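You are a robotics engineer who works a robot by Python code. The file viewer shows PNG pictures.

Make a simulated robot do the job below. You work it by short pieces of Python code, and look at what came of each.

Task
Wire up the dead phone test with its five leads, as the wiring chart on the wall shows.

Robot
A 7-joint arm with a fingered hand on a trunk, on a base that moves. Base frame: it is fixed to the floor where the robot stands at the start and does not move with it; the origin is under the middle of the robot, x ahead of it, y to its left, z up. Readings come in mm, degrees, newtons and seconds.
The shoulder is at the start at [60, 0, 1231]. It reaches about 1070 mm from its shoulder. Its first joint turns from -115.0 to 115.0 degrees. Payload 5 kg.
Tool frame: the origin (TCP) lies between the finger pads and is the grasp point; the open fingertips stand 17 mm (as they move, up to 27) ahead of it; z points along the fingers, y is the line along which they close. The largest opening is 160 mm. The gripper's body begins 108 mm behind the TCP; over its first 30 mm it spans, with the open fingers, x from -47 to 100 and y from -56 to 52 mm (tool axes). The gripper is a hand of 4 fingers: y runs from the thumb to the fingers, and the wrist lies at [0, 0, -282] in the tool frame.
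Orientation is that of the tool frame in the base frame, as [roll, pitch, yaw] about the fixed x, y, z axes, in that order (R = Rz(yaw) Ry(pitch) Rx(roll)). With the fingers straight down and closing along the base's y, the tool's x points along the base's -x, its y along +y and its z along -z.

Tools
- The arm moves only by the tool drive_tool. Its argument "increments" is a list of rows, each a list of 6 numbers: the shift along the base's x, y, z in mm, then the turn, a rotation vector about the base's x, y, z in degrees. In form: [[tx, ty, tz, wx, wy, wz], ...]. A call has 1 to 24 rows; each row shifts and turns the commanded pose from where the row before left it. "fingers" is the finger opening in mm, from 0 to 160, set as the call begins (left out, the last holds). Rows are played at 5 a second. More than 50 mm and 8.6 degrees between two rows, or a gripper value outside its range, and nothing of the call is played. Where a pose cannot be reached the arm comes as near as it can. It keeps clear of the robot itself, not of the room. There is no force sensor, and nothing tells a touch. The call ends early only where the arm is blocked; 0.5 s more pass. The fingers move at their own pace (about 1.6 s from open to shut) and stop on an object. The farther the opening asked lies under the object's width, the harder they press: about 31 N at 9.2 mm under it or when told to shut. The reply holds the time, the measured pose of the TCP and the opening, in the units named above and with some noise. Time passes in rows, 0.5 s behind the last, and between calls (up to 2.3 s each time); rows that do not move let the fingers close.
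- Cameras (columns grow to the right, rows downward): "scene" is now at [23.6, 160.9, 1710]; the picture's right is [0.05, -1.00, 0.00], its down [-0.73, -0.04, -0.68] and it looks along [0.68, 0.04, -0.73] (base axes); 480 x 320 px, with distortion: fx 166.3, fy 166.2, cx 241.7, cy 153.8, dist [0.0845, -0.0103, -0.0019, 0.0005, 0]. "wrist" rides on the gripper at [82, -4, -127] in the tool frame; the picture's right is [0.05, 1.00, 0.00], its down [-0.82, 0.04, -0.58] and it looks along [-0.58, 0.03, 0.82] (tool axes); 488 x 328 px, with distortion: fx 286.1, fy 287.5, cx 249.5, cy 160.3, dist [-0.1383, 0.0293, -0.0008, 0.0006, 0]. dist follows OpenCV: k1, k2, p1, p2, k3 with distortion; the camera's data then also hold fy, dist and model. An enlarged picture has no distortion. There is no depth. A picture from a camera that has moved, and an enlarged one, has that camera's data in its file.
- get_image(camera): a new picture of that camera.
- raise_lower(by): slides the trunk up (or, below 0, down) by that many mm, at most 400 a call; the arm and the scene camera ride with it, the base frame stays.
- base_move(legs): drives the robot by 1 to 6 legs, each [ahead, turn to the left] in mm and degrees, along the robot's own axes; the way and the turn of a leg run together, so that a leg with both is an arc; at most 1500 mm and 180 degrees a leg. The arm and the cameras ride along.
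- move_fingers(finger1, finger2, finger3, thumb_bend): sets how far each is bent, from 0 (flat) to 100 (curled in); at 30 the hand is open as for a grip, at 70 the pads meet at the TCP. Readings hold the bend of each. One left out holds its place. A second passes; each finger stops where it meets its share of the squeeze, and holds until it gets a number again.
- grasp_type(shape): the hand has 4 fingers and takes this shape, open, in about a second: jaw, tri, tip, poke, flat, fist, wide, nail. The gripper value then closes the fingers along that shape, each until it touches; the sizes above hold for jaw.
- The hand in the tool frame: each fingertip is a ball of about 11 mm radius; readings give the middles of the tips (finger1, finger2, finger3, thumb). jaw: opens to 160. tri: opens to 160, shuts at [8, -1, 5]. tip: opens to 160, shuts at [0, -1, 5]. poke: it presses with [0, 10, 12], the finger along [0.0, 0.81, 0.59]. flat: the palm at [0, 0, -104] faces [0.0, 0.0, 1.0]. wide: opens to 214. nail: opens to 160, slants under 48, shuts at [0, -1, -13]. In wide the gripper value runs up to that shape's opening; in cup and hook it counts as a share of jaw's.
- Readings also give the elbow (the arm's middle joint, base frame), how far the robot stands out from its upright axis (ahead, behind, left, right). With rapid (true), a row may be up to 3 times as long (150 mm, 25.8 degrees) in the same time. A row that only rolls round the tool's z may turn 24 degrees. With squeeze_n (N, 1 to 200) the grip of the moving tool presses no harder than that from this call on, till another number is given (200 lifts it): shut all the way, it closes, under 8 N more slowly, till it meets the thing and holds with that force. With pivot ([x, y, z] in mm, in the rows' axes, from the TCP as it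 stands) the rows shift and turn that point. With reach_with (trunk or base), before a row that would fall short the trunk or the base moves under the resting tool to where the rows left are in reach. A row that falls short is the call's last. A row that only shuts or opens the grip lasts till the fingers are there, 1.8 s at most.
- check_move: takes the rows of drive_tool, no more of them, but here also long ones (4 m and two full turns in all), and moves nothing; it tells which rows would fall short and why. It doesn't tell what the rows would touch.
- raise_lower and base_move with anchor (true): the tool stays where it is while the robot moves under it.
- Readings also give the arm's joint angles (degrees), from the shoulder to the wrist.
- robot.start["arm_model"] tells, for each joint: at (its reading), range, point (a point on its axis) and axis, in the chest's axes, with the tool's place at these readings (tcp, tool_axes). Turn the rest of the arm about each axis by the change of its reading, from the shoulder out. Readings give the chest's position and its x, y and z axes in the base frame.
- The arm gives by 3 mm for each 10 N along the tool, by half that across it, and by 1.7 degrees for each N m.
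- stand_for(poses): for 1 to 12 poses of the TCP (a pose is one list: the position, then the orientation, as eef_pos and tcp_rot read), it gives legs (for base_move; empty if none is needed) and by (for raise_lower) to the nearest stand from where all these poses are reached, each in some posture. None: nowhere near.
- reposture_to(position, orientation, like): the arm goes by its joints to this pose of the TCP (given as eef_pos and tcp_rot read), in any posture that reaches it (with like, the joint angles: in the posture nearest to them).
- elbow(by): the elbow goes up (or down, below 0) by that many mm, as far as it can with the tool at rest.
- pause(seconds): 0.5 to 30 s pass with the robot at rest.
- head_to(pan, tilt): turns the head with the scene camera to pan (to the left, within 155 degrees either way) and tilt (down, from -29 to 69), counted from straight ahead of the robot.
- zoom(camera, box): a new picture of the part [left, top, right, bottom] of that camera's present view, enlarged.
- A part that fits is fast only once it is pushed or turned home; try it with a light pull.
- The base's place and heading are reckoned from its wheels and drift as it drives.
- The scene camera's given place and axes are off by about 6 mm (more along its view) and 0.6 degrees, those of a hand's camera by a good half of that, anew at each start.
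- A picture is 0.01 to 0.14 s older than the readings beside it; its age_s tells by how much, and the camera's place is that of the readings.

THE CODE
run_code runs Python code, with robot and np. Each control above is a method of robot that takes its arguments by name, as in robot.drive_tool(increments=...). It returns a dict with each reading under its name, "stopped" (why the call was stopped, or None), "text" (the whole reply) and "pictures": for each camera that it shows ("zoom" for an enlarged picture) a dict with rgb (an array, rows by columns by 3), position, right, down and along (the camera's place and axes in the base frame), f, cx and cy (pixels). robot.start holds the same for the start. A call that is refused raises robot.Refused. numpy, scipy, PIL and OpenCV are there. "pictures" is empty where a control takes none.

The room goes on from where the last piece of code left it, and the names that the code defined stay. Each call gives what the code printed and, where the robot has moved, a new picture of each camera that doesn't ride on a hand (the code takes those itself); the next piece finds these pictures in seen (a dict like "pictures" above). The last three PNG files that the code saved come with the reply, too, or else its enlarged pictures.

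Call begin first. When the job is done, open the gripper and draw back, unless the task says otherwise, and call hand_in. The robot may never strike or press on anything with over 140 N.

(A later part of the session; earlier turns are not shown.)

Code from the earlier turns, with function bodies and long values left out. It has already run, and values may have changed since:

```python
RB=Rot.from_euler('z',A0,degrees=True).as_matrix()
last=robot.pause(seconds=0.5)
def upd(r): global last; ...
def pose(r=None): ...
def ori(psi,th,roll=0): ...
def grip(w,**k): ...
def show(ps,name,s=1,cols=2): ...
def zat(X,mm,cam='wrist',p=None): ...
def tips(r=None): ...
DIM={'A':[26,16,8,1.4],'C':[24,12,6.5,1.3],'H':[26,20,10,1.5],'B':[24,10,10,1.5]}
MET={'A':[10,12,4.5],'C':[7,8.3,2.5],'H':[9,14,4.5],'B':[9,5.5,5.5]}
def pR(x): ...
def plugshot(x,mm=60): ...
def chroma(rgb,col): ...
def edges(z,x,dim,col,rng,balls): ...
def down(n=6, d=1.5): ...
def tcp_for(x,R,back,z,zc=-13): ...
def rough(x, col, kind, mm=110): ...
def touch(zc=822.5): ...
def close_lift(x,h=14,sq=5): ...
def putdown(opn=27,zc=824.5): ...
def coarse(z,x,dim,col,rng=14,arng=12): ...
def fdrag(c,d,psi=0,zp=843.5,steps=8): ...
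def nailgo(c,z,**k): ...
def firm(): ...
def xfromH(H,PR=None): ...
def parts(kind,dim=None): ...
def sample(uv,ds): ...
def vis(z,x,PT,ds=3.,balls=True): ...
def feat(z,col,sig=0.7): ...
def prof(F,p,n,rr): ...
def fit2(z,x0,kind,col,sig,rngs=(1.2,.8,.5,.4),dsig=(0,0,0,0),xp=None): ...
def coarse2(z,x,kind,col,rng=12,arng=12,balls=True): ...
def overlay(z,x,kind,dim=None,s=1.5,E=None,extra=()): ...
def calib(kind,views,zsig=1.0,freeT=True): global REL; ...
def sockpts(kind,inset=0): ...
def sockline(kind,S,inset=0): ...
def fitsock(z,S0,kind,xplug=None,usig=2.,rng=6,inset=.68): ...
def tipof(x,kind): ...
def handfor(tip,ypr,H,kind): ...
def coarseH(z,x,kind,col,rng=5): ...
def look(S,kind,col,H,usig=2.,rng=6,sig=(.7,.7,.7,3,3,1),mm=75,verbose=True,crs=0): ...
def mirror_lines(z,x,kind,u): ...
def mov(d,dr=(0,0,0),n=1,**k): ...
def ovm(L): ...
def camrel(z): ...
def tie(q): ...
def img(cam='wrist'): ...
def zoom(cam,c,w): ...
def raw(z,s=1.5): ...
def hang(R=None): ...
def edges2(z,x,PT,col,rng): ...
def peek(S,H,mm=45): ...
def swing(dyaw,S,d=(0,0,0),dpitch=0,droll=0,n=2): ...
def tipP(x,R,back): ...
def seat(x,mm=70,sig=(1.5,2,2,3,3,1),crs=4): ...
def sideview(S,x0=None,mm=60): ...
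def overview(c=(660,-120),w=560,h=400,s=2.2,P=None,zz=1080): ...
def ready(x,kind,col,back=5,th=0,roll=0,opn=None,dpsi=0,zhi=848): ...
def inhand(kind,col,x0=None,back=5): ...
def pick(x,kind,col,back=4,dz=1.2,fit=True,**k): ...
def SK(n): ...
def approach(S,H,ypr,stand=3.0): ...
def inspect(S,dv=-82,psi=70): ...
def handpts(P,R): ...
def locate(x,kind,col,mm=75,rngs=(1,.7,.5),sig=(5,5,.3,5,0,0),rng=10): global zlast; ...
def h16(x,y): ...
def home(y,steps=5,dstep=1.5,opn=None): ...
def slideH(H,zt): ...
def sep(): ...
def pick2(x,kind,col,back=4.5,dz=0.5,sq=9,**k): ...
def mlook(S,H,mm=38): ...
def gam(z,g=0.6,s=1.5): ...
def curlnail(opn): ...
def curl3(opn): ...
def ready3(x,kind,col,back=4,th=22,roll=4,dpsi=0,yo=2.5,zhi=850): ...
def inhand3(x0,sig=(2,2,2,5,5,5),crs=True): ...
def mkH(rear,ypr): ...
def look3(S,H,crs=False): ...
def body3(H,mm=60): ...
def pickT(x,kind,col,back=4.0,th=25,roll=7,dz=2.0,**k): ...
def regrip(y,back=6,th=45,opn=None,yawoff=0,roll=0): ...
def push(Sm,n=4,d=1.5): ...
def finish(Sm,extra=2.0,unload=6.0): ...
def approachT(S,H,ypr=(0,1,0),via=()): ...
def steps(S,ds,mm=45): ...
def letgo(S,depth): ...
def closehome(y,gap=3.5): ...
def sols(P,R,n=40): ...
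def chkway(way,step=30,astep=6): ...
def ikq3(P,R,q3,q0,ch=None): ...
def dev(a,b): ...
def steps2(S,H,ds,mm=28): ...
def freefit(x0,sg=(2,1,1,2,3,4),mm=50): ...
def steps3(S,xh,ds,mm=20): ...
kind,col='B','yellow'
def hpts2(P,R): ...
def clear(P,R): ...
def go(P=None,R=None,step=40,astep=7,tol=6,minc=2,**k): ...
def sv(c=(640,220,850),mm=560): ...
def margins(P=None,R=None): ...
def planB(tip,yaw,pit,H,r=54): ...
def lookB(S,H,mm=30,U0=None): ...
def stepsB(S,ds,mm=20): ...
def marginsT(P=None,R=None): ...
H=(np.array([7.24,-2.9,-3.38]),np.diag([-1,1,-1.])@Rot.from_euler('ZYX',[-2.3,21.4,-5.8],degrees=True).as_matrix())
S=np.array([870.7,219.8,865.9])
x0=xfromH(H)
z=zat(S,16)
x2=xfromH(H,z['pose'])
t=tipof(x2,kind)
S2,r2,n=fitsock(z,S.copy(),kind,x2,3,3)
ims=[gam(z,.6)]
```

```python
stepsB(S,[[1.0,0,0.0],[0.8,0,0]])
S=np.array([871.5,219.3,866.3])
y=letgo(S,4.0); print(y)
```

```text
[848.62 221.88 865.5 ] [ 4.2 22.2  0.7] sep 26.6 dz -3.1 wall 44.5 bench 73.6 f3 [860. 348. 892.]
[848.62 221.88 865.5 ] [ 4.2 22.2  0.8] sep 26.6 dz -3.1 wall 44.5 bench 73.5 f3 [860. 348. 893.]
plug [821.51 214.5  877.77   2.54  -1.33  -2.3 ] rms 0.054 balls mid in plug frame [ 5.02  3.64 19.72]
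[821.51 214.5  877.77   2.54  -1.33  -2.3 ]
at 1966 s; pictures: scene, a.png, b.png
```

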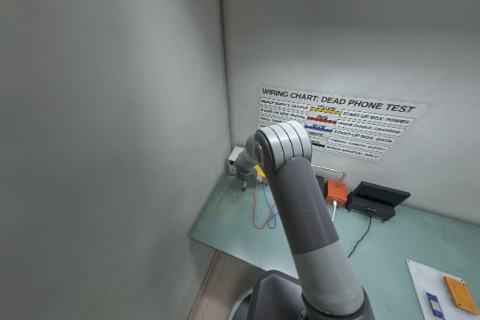

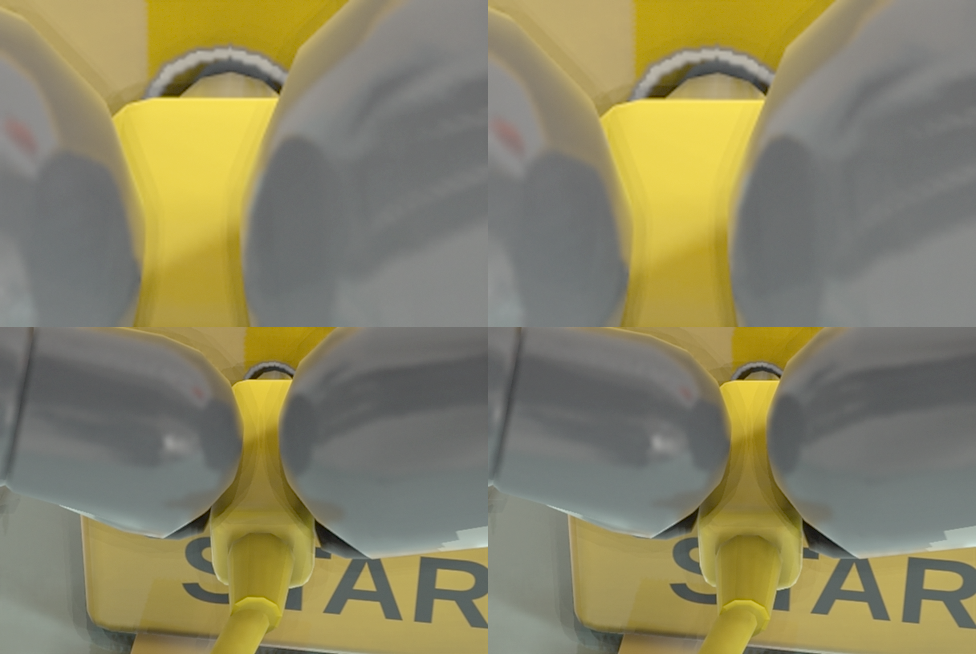

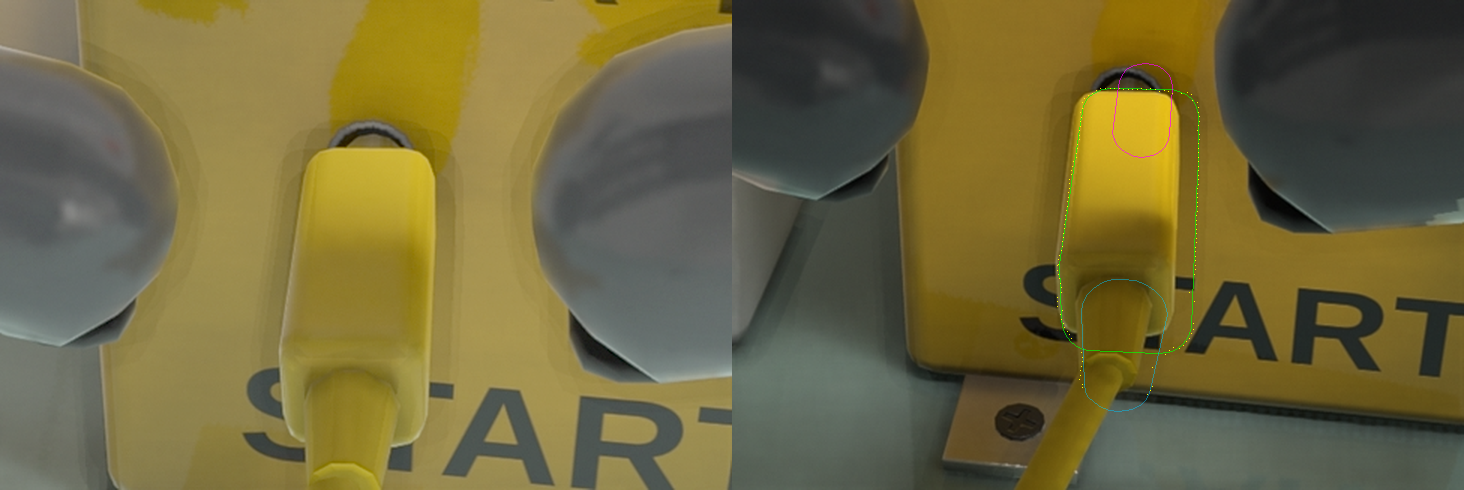

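```python
y=np.r_[838.3,219.0,866.0,1,0,0]
z=zat(y[:3]+[14,0,0],60)
y2,_,rms,E=fit2(z,y,kind,col,[1,1.5,1.5,2,2,1],rngs=(1.0,.6,.4)); print(y2,rms)
show([overlay(z,y,kind,extra=[sockline(kind,S)]),overlay(z,y2,kind,E=E)],'a.png')
```

```text
[838.16 218.33 866.24   0.49  -0.2   -1.4 ] 0.0736530184700411
at 1966 s; pictures: a.png
```

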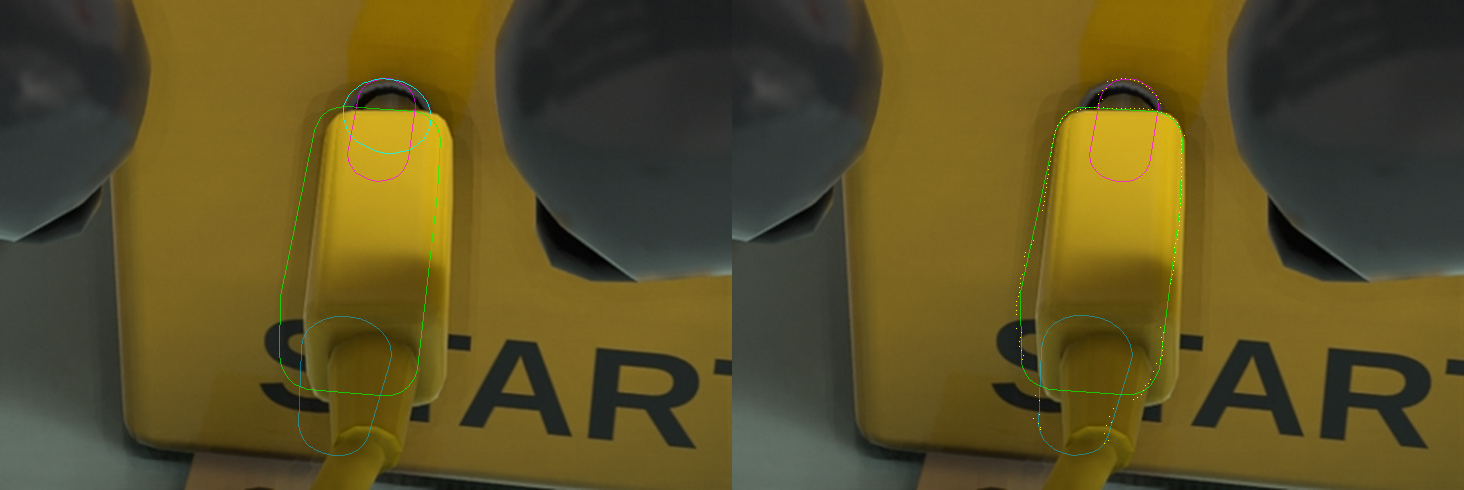

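```python
y=np.r_[838.3,216.8,865.3,3.3,1.3,-3]
o0=overlay(z,y,kind,extra=[sockline(kind,S)])
P0=pose()[0]; go([min(P0[0],805),P0[1],max(P0[2],915)])
R=ori(y[3],45,0); go(tipP(y,R,5.5)-R[:,2]*70,R)
upd(robot.grasp_type(shape='tip')); grip(21,squeeze_n=200)
go(tipP(y,R,5.5)-R[:,2]*28,R,step=15)
z=zat(y[:3]+[8,0,0],70); print(pose()[0],hang(),tips(),clear(tipP(y,R,5.5)+[6,0,0],R))
show([o0,overlay(z,y,kind,extra=[sockline(kind,S)]),raw(img())],'a.png')
```

```text
elbow left [ 316.59  230.03 1337.1 ]
[821.97 215.57 887.6 ] [ 3.  45.3 -0.1] [[784.75 337.91 876.4 ]
 [824.89 236.34 883.07]
 [825.74 340.66 919.18]
 [826.1  193.15 885.24]] (np.float64(5.5031157289123485), 'sb:3')
at 1974 s; pictures: scene, a.png
```

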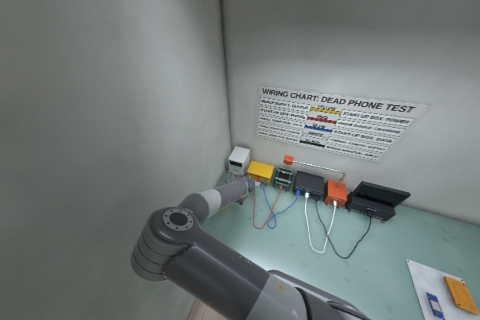

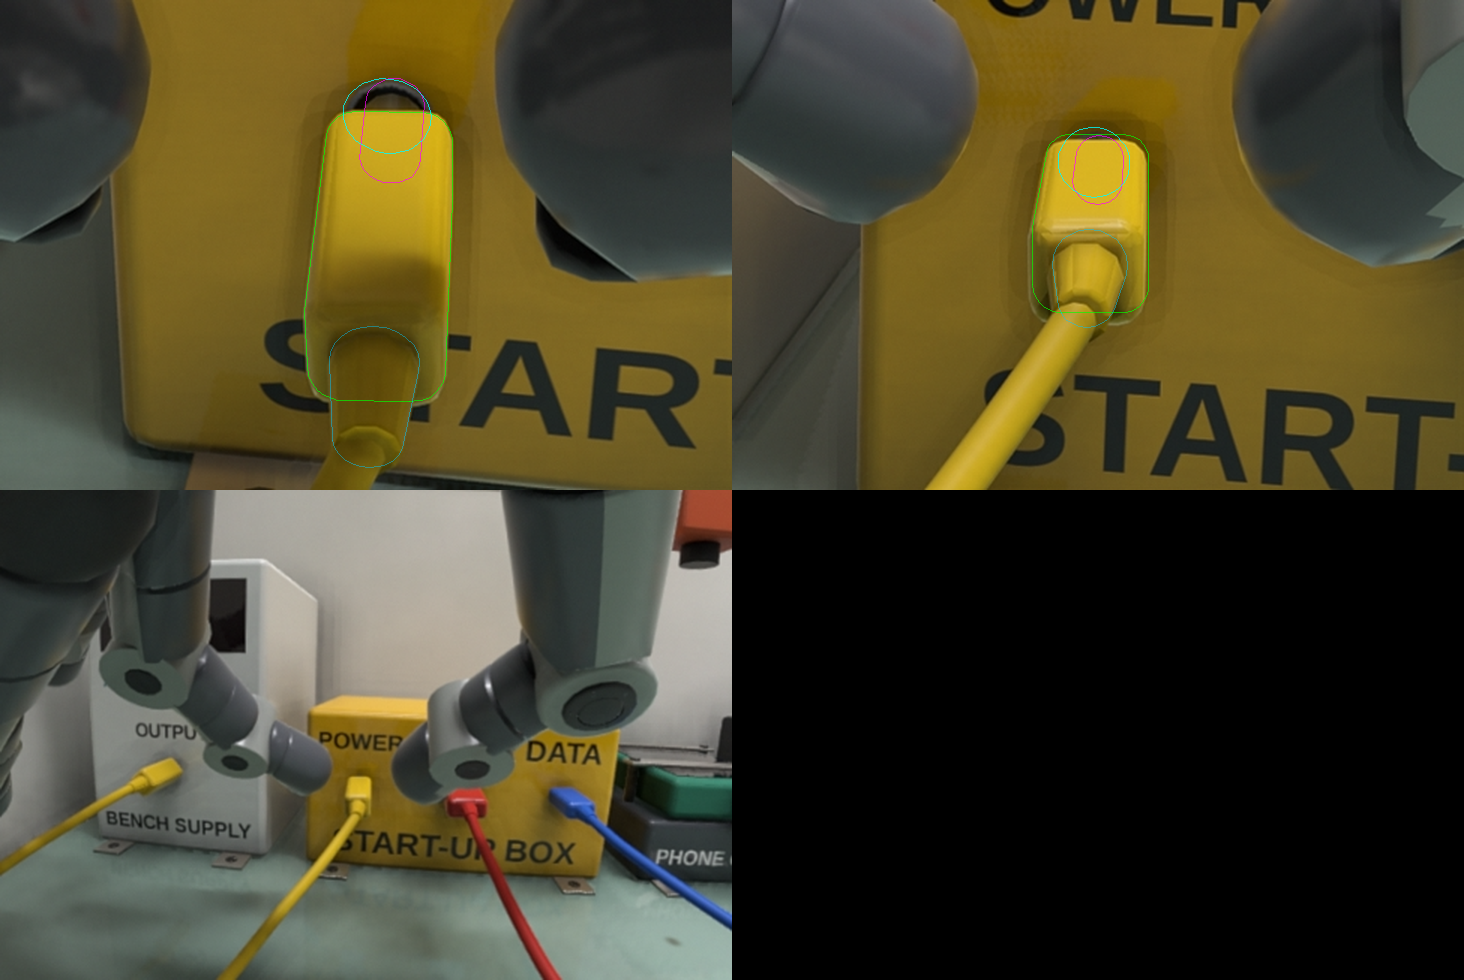

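```python
y[1]+=0.3; y[2]-=0.9
grip(17.5,squeeze_n=200)
ims=[]
for far in (12,0):
    d=tipP(y,R,5.5)-R[:,2]*far-pose()[0]; mov(d,n=3)
    z=zat(y[:3]+[8,0,0],70); ims.append(overlay(z,y,kind)); T=tips(); print(pose()[0],hang(),'mid',pR(y).T@(.5*(T[1]+T[3])-y[:3]),RB.T@np.array(last['elbow']) if 'elbow' in last else None)
show(ims+[raw(img())],'a.png')
```

```text
[830.06 217.72 876.6 ] [ 3.2 45.3 -0.1] mid [-4.94 -0.88  8.9 ] [ 326.61  235.44 1326.6 ]
[840.97 216.94 867.1 ] [ 3.2 45.3 -0. ] mid [ 5.7  -1.77 -0.9 ] [ 336.1   234.81 1318.2 ]
at 1977 s; pictures: scene, a.png
```

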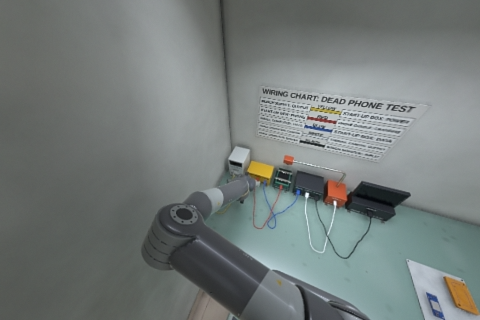

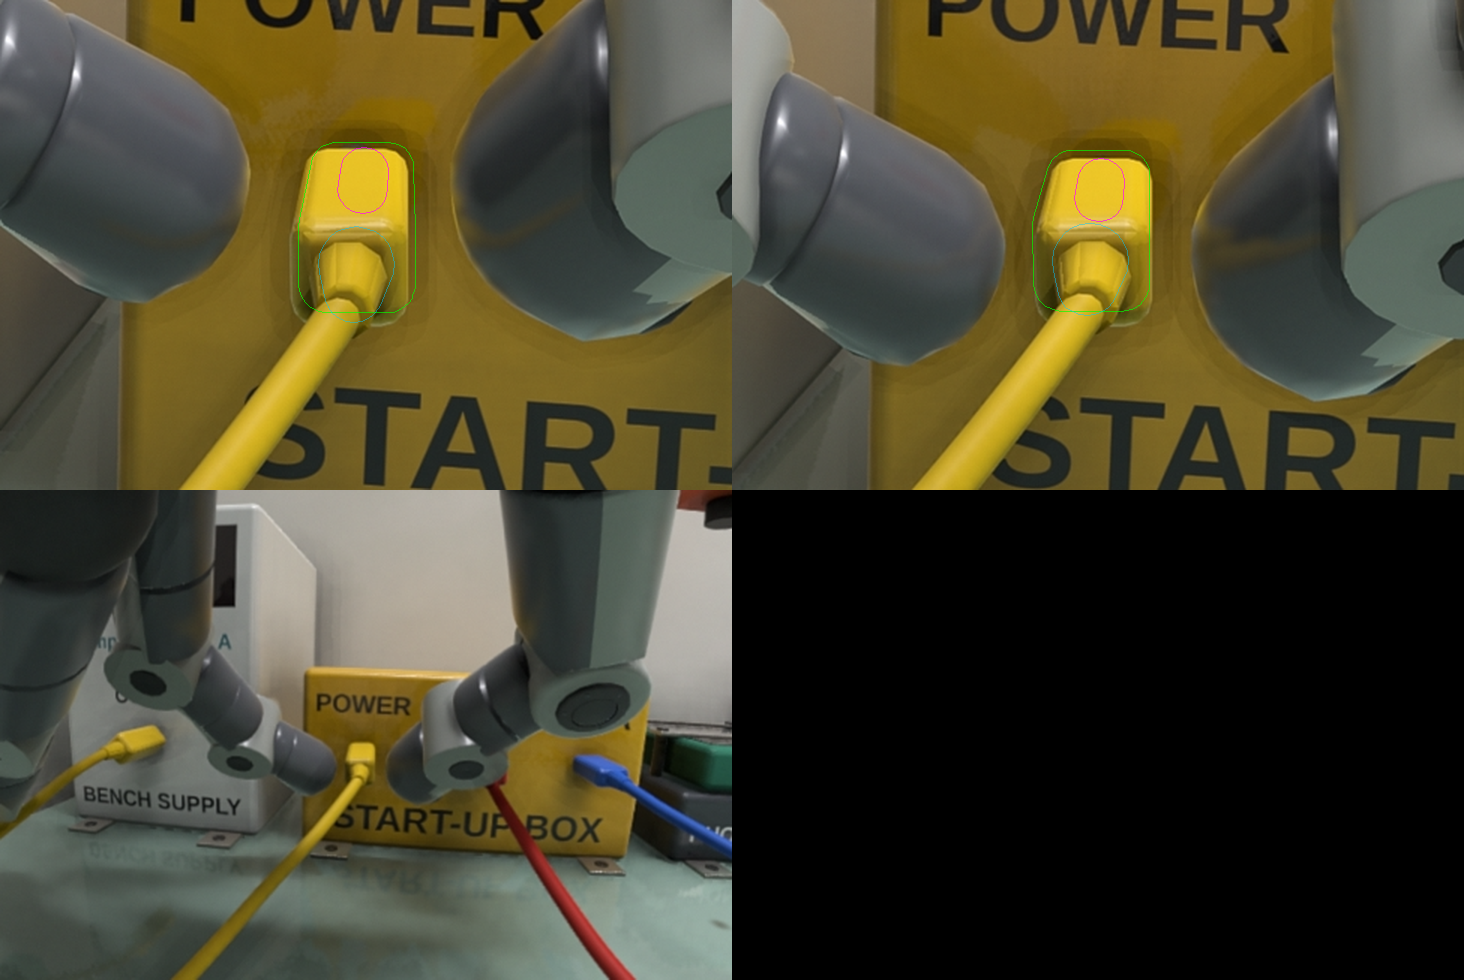

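```python
y[2]-=1.0
Sm=closehome(y,5.2)
push(Sm,6)
```

```text
closed tip 7.8 [[29.9, 113.2, -4.5], [0.2, 13.5, 5.7], [-30.3, 114.4, -6.2], [0.3, -15.3, 2.9]] [12.0, 69.0, 11.0, 68.0]
closed tip 7.7 [[29.9, 100.1, 2.5], [0.2, 13.5, 5.7], [-29.9, 97.0, 4.2], [0.3, -15.3, 2.9]] [22.0, 69.0, 25.0, 68.0]
[841.1  217.32 867.2 ] [ 3.1 45.3  0.1]
flat fingers 131.6 [[30.3, 126.9, -16.5], [0.2, 13.5, 5.7], [-30.3, 124.0, -13.4], [0.0, -14.5, 3.4]] [0.0, 69.0, 2.0, 68.0]
[841.03 217.13 867.1 ] [ 3.1 45.3 -0. ]
[839.42 219.88 869.3 ] [-1.6 44.1  2.5]
TCP [839.58 219.72 869.2 ] [-1.6 44.   2.5]
TCP [839.77 219.97 869.1 ] [-1.5 44.   2.5]
TCP [841.03 219.66 868.7 ] [-1.5 44.   2.5]
TCP [841.82 220.45 870.3 ] [-1.3 44.   2.4]
TCP [845.02 220.23 870.  ] [-1.4 44.   2.5]
TCP [844.26 220.8  868.7 ] [-1.4 44.   2.5]
at 1984 s; pictures: scene, a.png
```

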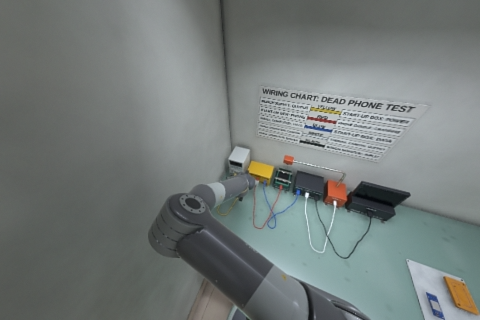

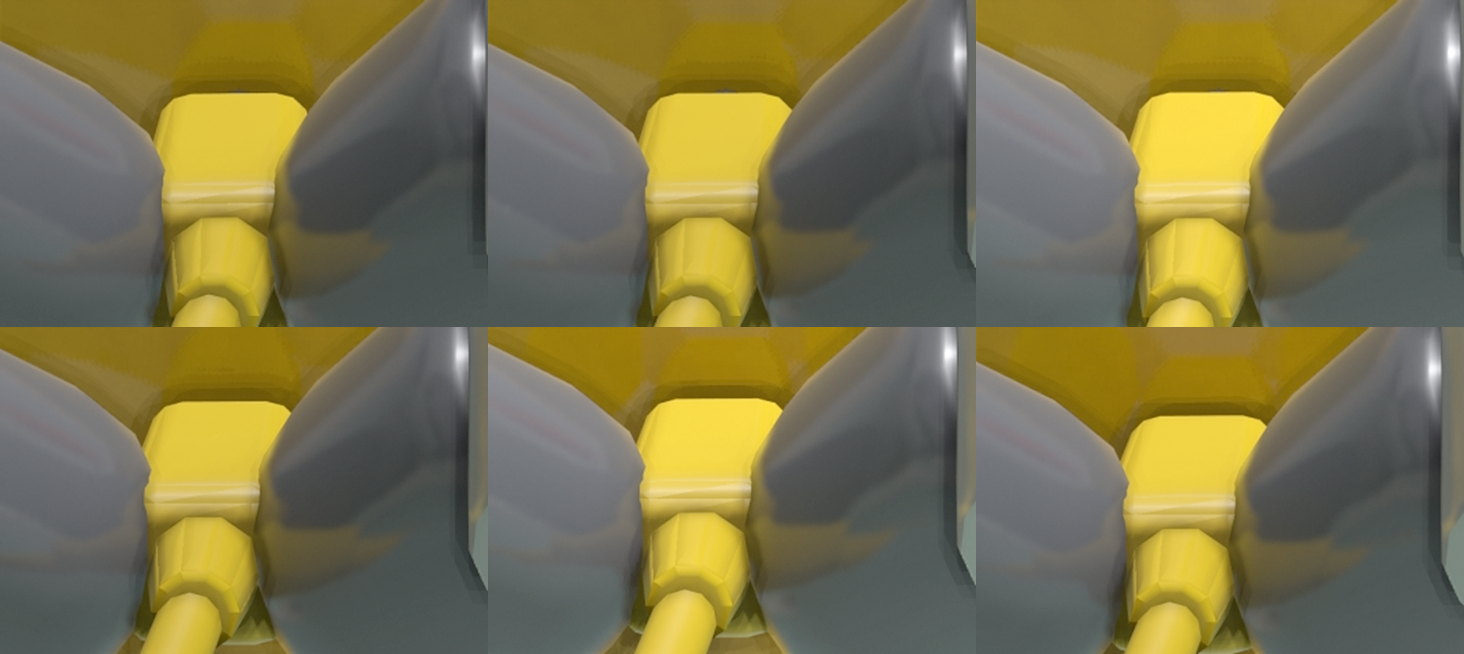

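```python
push(Sm,2); print(tips(),RB.T@np.array(last['elbow']))
```

```text
TCP [844.6  220.58 868.7 ] [-1.4 43.9  2.5]
TCP [846.69 220.52 869.1 ] [-1.4 43.9  2.5]
[[812.95 347.37 863.1 ]
 [850.42 234.16 865.28]
 [854.08 347.43 907.04]
 [849.15 206.29 866.91]] [ 359.    228.88 1334.8 ]
at 1985 s; pictures: scene, a.png
```

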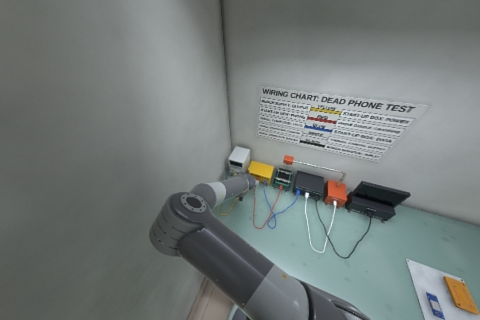

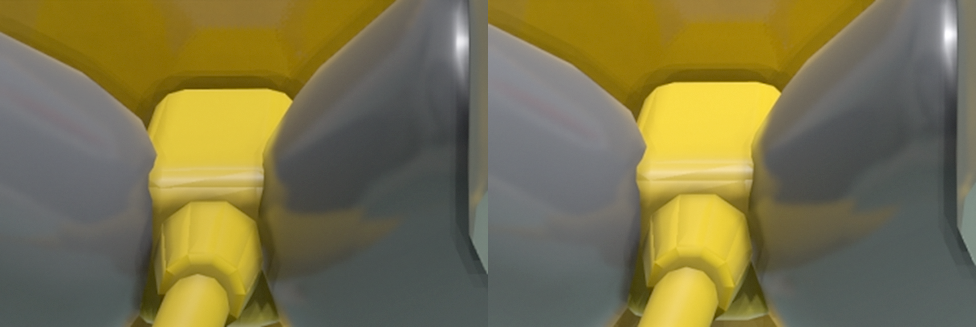

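```python
finish(Sm,0.5,6.5); print(pose()[0],RB.T@np.array(last['elbow']),last.get('joints'))
print(last.keys())
```

```text
0.5 TCP [846.82 220.58 869.1 ] [-1.4 43.9  2.5]
-6.5 TCP [845.17 221.02 869.4 ] [-1.7 44.   2.5]
-1.5 TCP [844.73 220.96 869.3 ] [-1.6 44.2  2.5]
5.5 TCP [845.62 221.4  869.1 ] [-1.5 44.   2.3]
-4.0 TCP [845.11 221.15 869.2 ] [-1.6 43.9  2.5]
[826.99 220.22 915.2 ] [ 337.19  211.16 1382.3 ] None
dict_keys(['stopped', 'text', 't', 'eef_pos', 'tcp_rot', 'width', 'shape', 'bend', 'fingertips', 'joint angles', 'elbow', "joints allow a turn about the tool's z of", 'trunk travel left (down, up)', 'robot x, y, heading', 'stands out', 'chest position', 'chest axes', 'head pan, tilt', 'pictures'])
at 1992 s; pictures: scene, a.png
```

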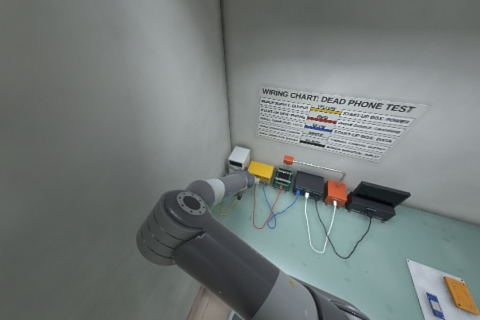

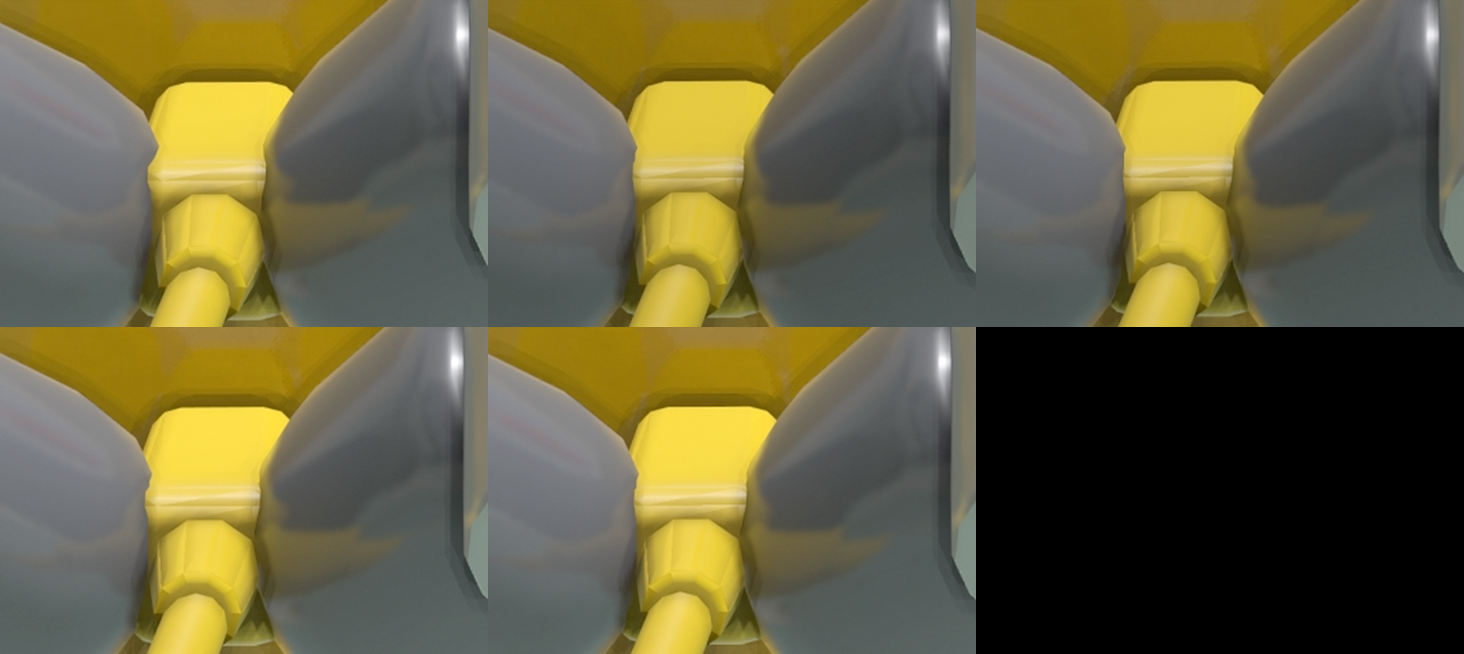

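```python
def el(): return (RB.T@np.array(last['elbow'])).round(0), np.round(last['joint angles'],0)
print(el())
go([770,200,945],ori(0,35),step=20); print(el())
go([750,150,950],ori(10,15),step=20,astep=5); print(el())
upd(robot.grasp_type(shape='nail'))
show([raw(img())],'a.png')
```

```text
(array([ 337.,  211., 1382.]), array([-88.,  61., -51., 113., -33.,  -8.,  15.]))
(array([ 367.,  139., 1482.]), array([-80.,  42., -39., 120., -44.,   5.,   5.]))
(array([ 488.,  -16., 1531.]), array([-31.,  30.,   5., 118., -33.,  24., -46.]))
at 1996 s; pictures: scene, a.png
```

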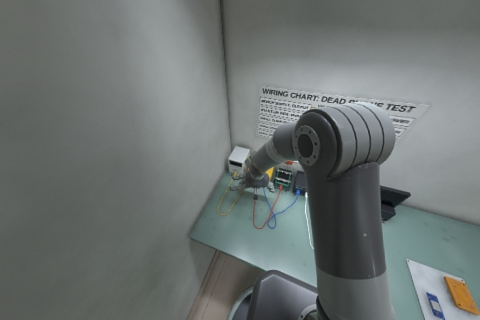

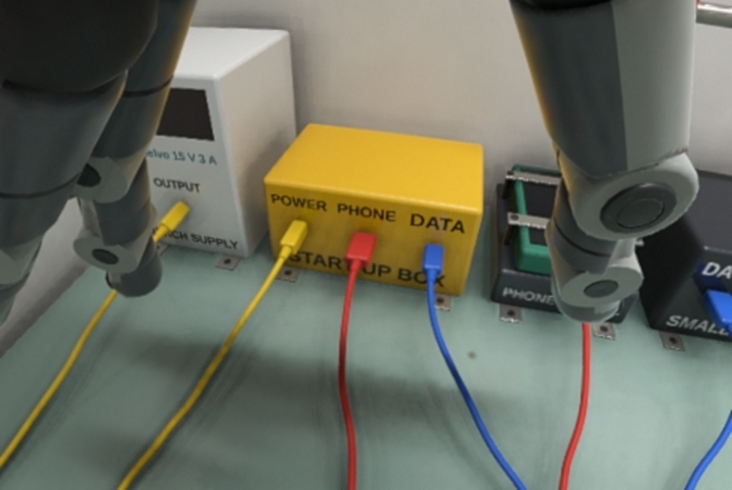

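```python
grip(30,squeeze_n=200)
go([765,150,925],ori(35,8),step=20,astep=5); print(el())
go([770,137,905],ori(58,10),step=20,astep=5); print(el())
grip(80)
SK={'sup':316,'pow':219.5,'sbP':171,'sbD':123.5,'cr':26,'pcD':-70,'pcC':-120.5,'pcS':-168,'th':-258,'mon':-414}
ims=[gam(zat(np.array([860,SK[k],866.]),55),.8,1.0) for k in ('sup','pow','sbP')]
show(ims+[raw(img())],'a.png')
```

```text
(array([ 549.,  -60., 1502.]), array([-13.,  38.,  21., 110., -34.,  33., -82.]))
(array([ 578.,  -99., 1486.]), array([  -4.,   42.,   29.,  111.,  -39.,   29., -103.]))
at 2003 s; pictures: scene, a.png
```

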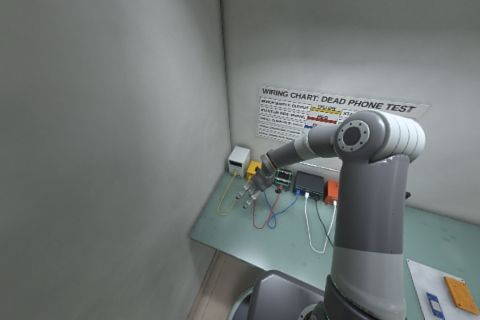

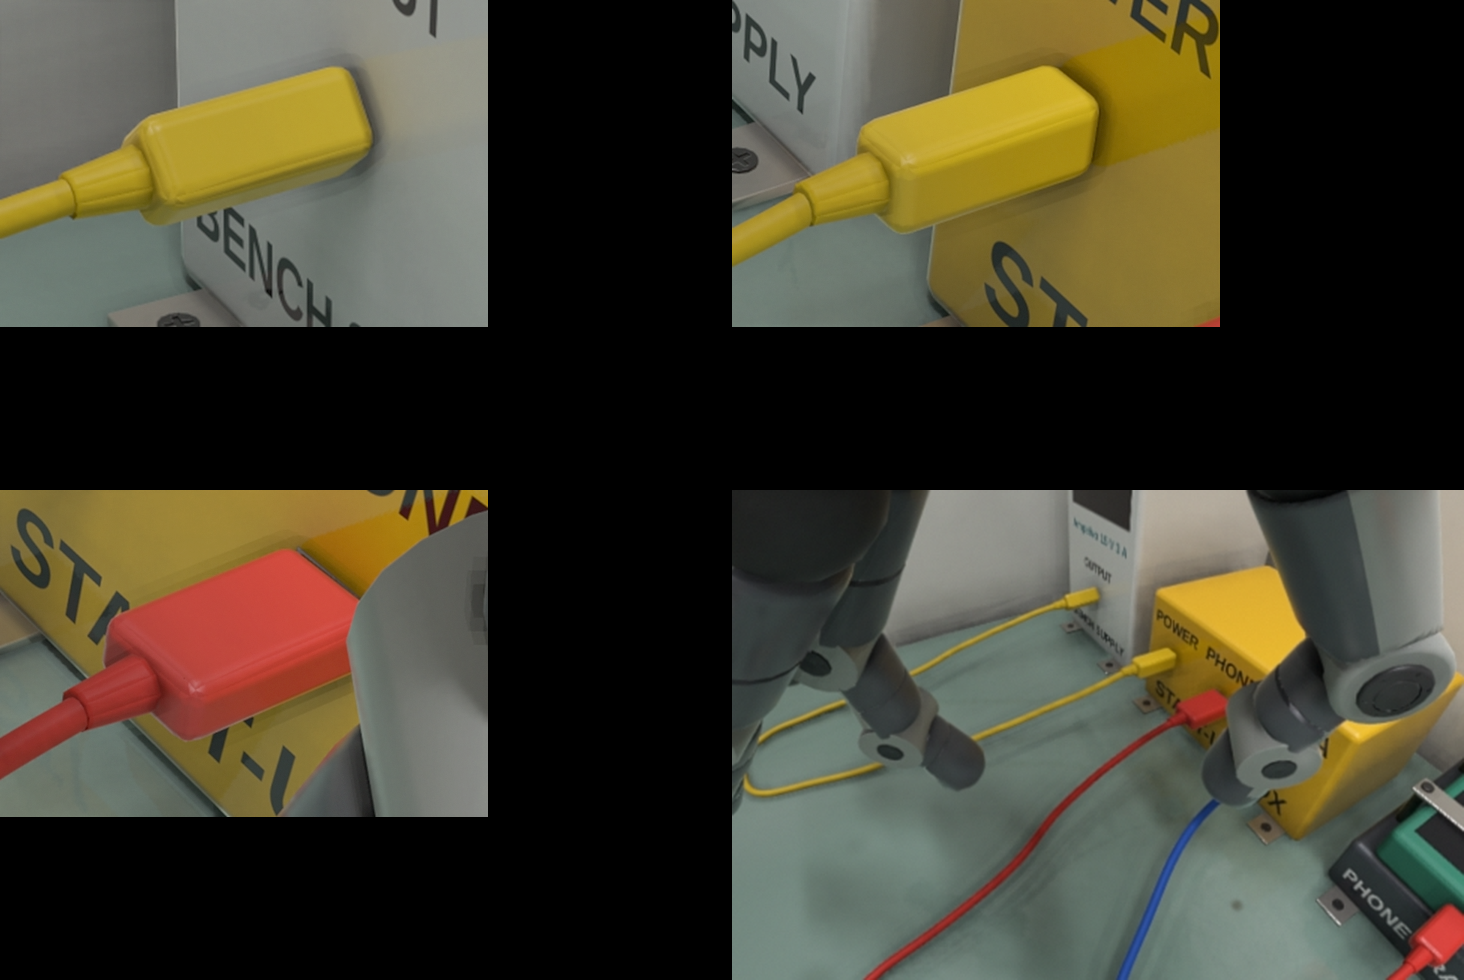

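```python
ims=[]
for k in ('sbP','sbD','cr','pcD'):
    go([768,SK[k]-85,912],ori(58,10),step=25,astep=5)
    ims.append(gam(zat(np.array([862,SK[k],866.]),42),.8,1.0)); print(k,el())
show(ims,'a.png')
```

```text
sbP (array([ 564., -131., 1498.]), array([   3.,   39.,   29.,  116.,  -36.,   28., -109.]))
sbD (array([ 555., -159., 1503.]), array([   9.,   37.,   30.,  119.,  -36.,   26., -113.]))
cr (array([ 542., -224., 1508.]), array([  24.,   37.,   33.,  122.,  -37.,   27., -125.]))
pcD (array([ 516., -282., 1500.]), array([  38.,   38.,   36.,  122.,  -37.,   29., -138.]))
at 2007 s; pictures: scene, a.png
```

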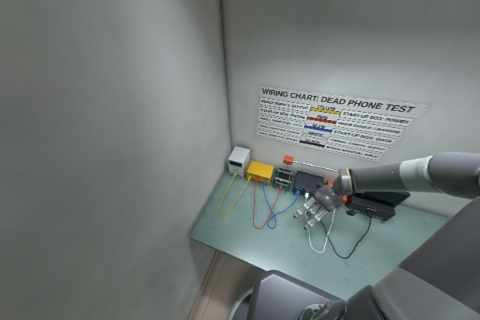

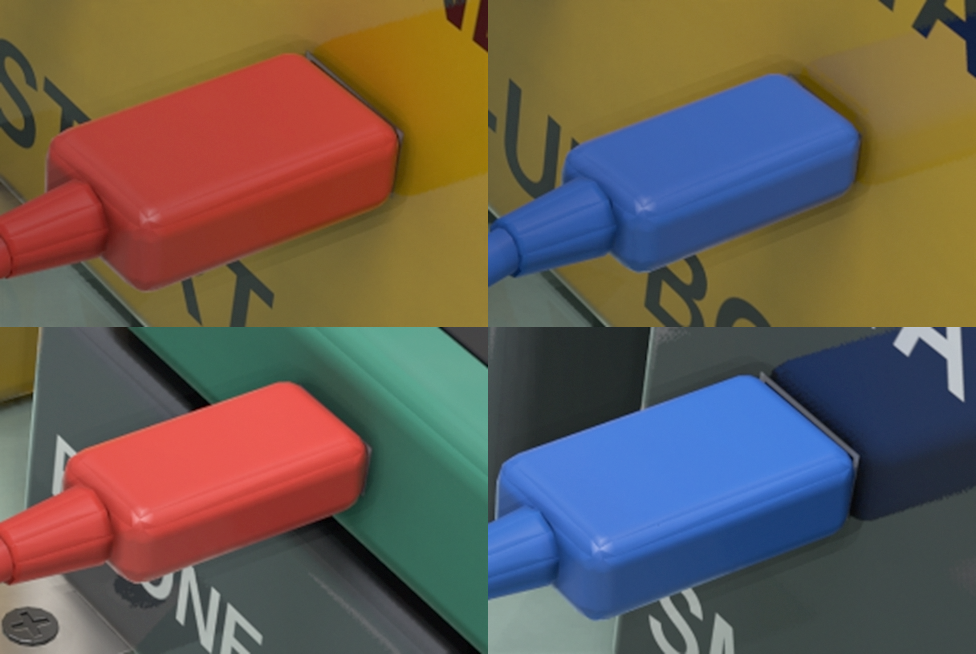

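```python
ims=[]
for k in ('pcC','pcS'):
    go([765,SK[k]-85,912],ori(55,10),step=25,astep=5)
    ims.append(gam(zat(np.array([862,SK[k],866.]),45),.8,1.0)); print(k,el(),clear(*pose()))
go([740,-290,925],ori(25,10),step=25,astep=5); print(el(),clear(*pose()))
ims.append(gam(zat(np.array([862,SK['th'],866.]),45),.8,1.0))
go([735,-320,925],ori(-15,10),step=25,astep=5); print(el(),clear(*pose()))
ims.append(gam(zat(np.array([862,SK['mon'],866.]),50),.6,1.0))
show(ims,'a.png'); show([raw(img())],'b.png')
```

```text
pcC (array([ 499., -310., 1498.]), array([  46.,   39.,   36.,  120.,  -37.,   30., -143.])) (np.float64(28.528938654356942), 'th:10')
pcS (array([ 484., -334., 1489.]), array([  51.,   40.,   37.,  118.,  -37.,   33., -148.])) (np.float64(30.55063842965265), 'th:11')
(array([ 464., -308., 1522.]), array([  50.,   33.,   30.,  124.,  -29.,   26., -126.])) (np.float64(91.50744741067528), 'mon:11')
(array([ 484., -255., 1536.]), array([ 34.,  29.,  12., 125., -20.,  19., -89.])) (np.float64(63.043641686031236), 'th:2')
at 2014 s; pictures: scene, a.png, b.png
```

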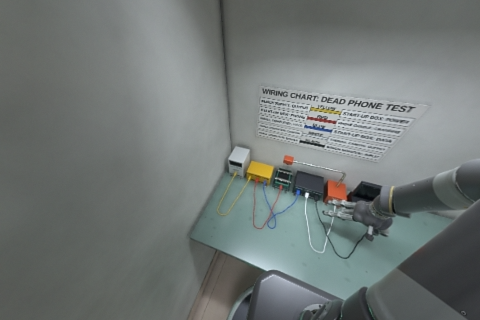

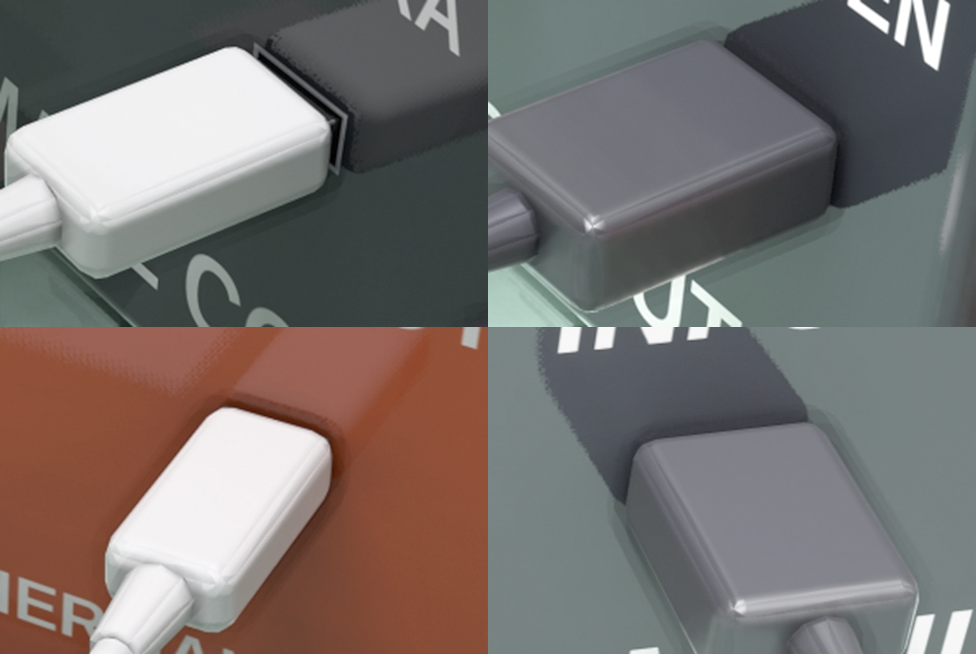

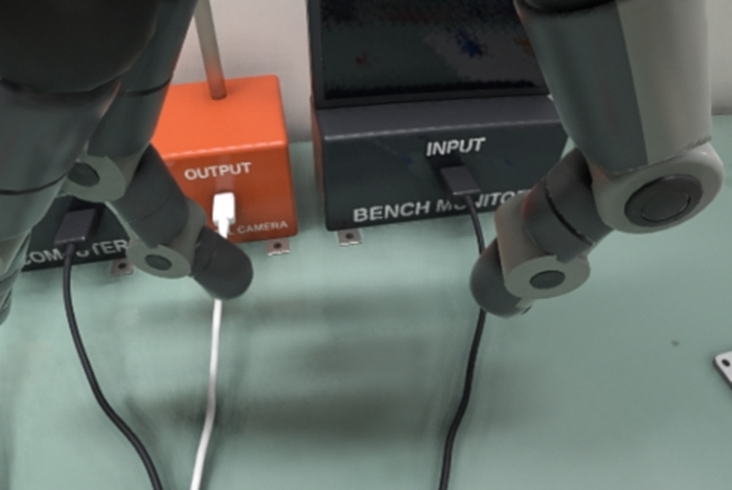

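```python
go([740,-270,925],ori(30,10),step=25,astep=5)
ims=[]
for k in ('pcC','pcD'):
    go([778,SK[k]-82,905],ori(66,8),step=25,astep=5); print(k,el(),clear(*pose()))
    z=zat(np.array([867,SK[k],866.]),26); ims.append(gam(z,.6,1.0)); 
    if k=='pcC': zC=z; ims.append(raw(img()))
    else: zD=z
show(ims,'a.png')
```

```text
pcC (array([ 515., -316., 1484.]), array([  44.,   42.,   38.,  116.,  -42.,   36., -151.])) (np.float64(7.303445748733793), 'th:11')
pcD (array([ 531., -288., 1490.]), array([  38.,   41.,   37.,  118.,  -42.,   34., -144.])) (np.float64(10.765984903638014), 'boom:10')
at 2019 s; pictures: scene, a.png
```

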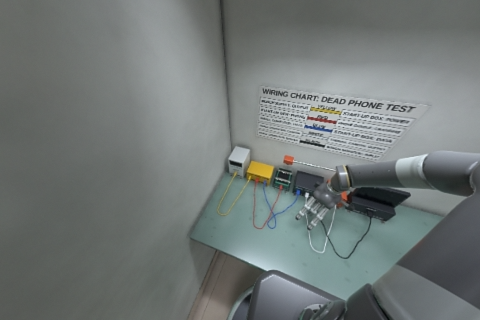

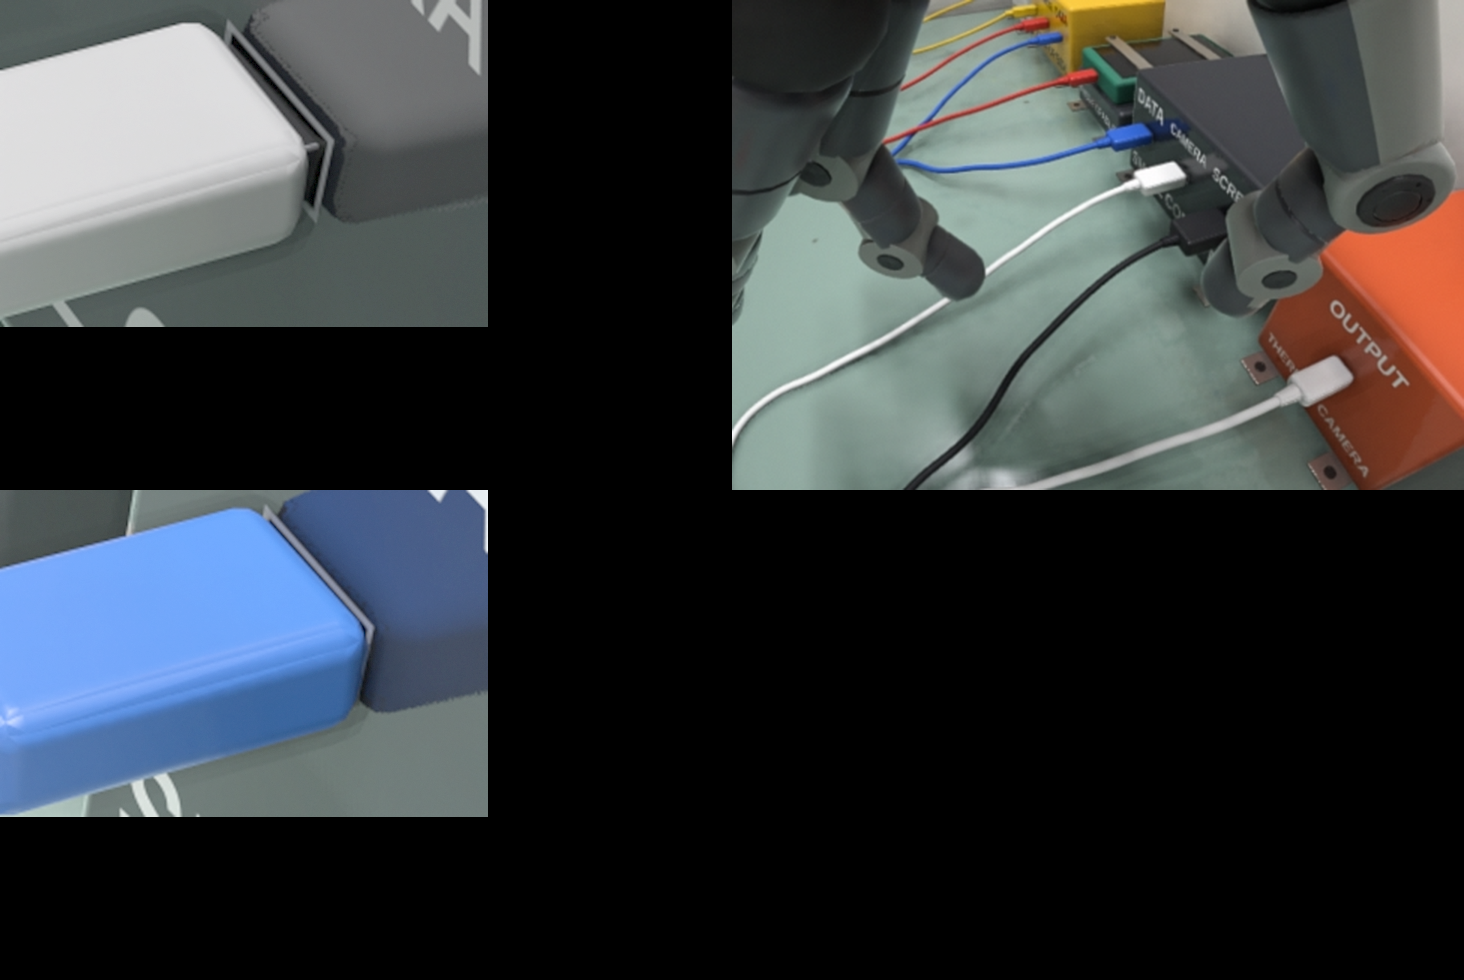

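```python
print(DIM,MET)
kind,col='A','white'
go([755,-140,930],ori(30,10),step=25,astep=5)
go([765,-120,930],ori(0,20),step=25,astep=5); print(el())
grip(40,squeeze_n=200)
S=np.array([869.,-120.5,866.5])
y=np.r_[S-[DIM[kind][0]+1.4,0,0],0,0,0]
y,o=seat(y,sig=(2,2,2,3,3,1),crs=4)
show([o,raw(img())],'a.png')
```

```text
{'A': [28.190844, 17.04681, 9.15948, 2.646072], 'C': [np.float64(25.201996993435646), np.float64(12.975035807989553), np.float64(8.109858017725104), np.float64(2.5831028751421283)], 'H': [np.float64(29.70074590577943), np.float64(20.453712464996208), np.float64(10.60932403508063), np.float64(2.2722770315879006)], 'B': [28.2, 11.0, 11.0, 2.64]} {'A': [9.108594, 11.805551999999999, 4.57974], 'C': [np.float64(6.772949336686191), np.float64(8.076814140721904), np.float64(2.5079426966972997)], 'H': [np.float64(9.18193316547752), np.float64(13.972788391206265), np.float64(4.555839255152884)], 'B': [9.03, 5.35, 5.35]}
(array([ 495., -124., 1548.]), array([ -3.,  25.,  -1., 134., -19.,   0., -69.]))
plug [ 838.07 -116.92  866.31   -1.81    3.24   -0.35] rms 0.014 balls mid in plug frame [-73.46  -7.85  81.42]
at 2025 s; pictures: scene, a.png
```

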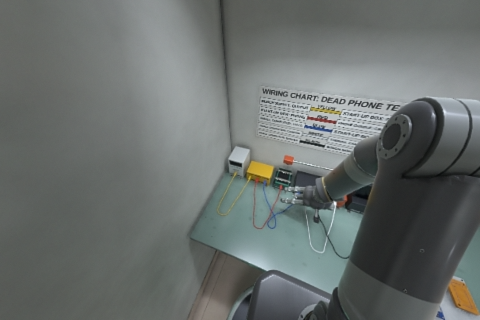

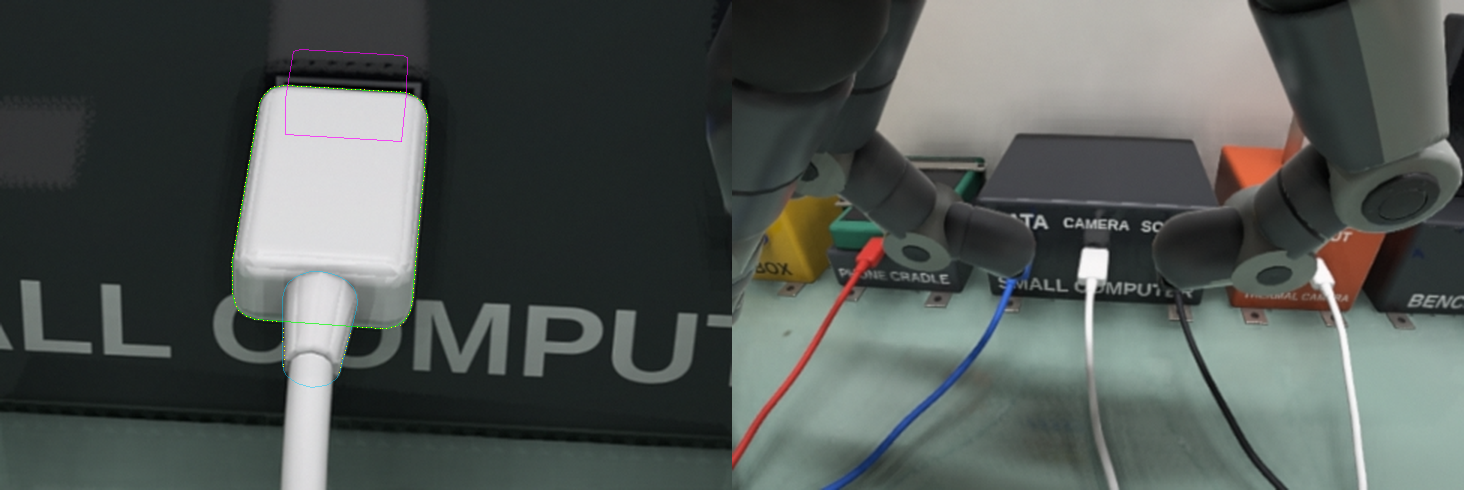

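```python
y=regrip(y,back=6,opn=24); print(el(),tips())
```

```text
plug [ 836.8  -117.12  864.23   -2.21    3.41   -0.24] rms 0.011 balls mid in plug frame [-12.79  -1.93  22.12]
plug [ 836.4  -116.82  865.52   -2.25    3.35   -0.06] rms 0.011 balls mid in plug frame [-0.8  -1.86  8.69]
plug [ 836.33 -116.15  864.26   -2.01    3.27   -0.21] rms 0.012 balls mid in plug frame [ 3.9  -1.01  0.63]
plug [ 837.52 -115.73  864.21   -2.03    3.24   -0.17] rms 0.008 balls mid in plug frame [ 5.38 -1.1  -0.11]
(array([ 588.,  -32., 1447.]), array([-21.,  48., -17., 134.,  13., -52., -59.])) [[ 811.      9.99  856.23]
 [ 844.03  -94.45  863.37]
 [ 852.86    9.57  898.52]
 [ 841.69 -139.6   865.44]]
at 2034 s; pictures: scene, a.png
```

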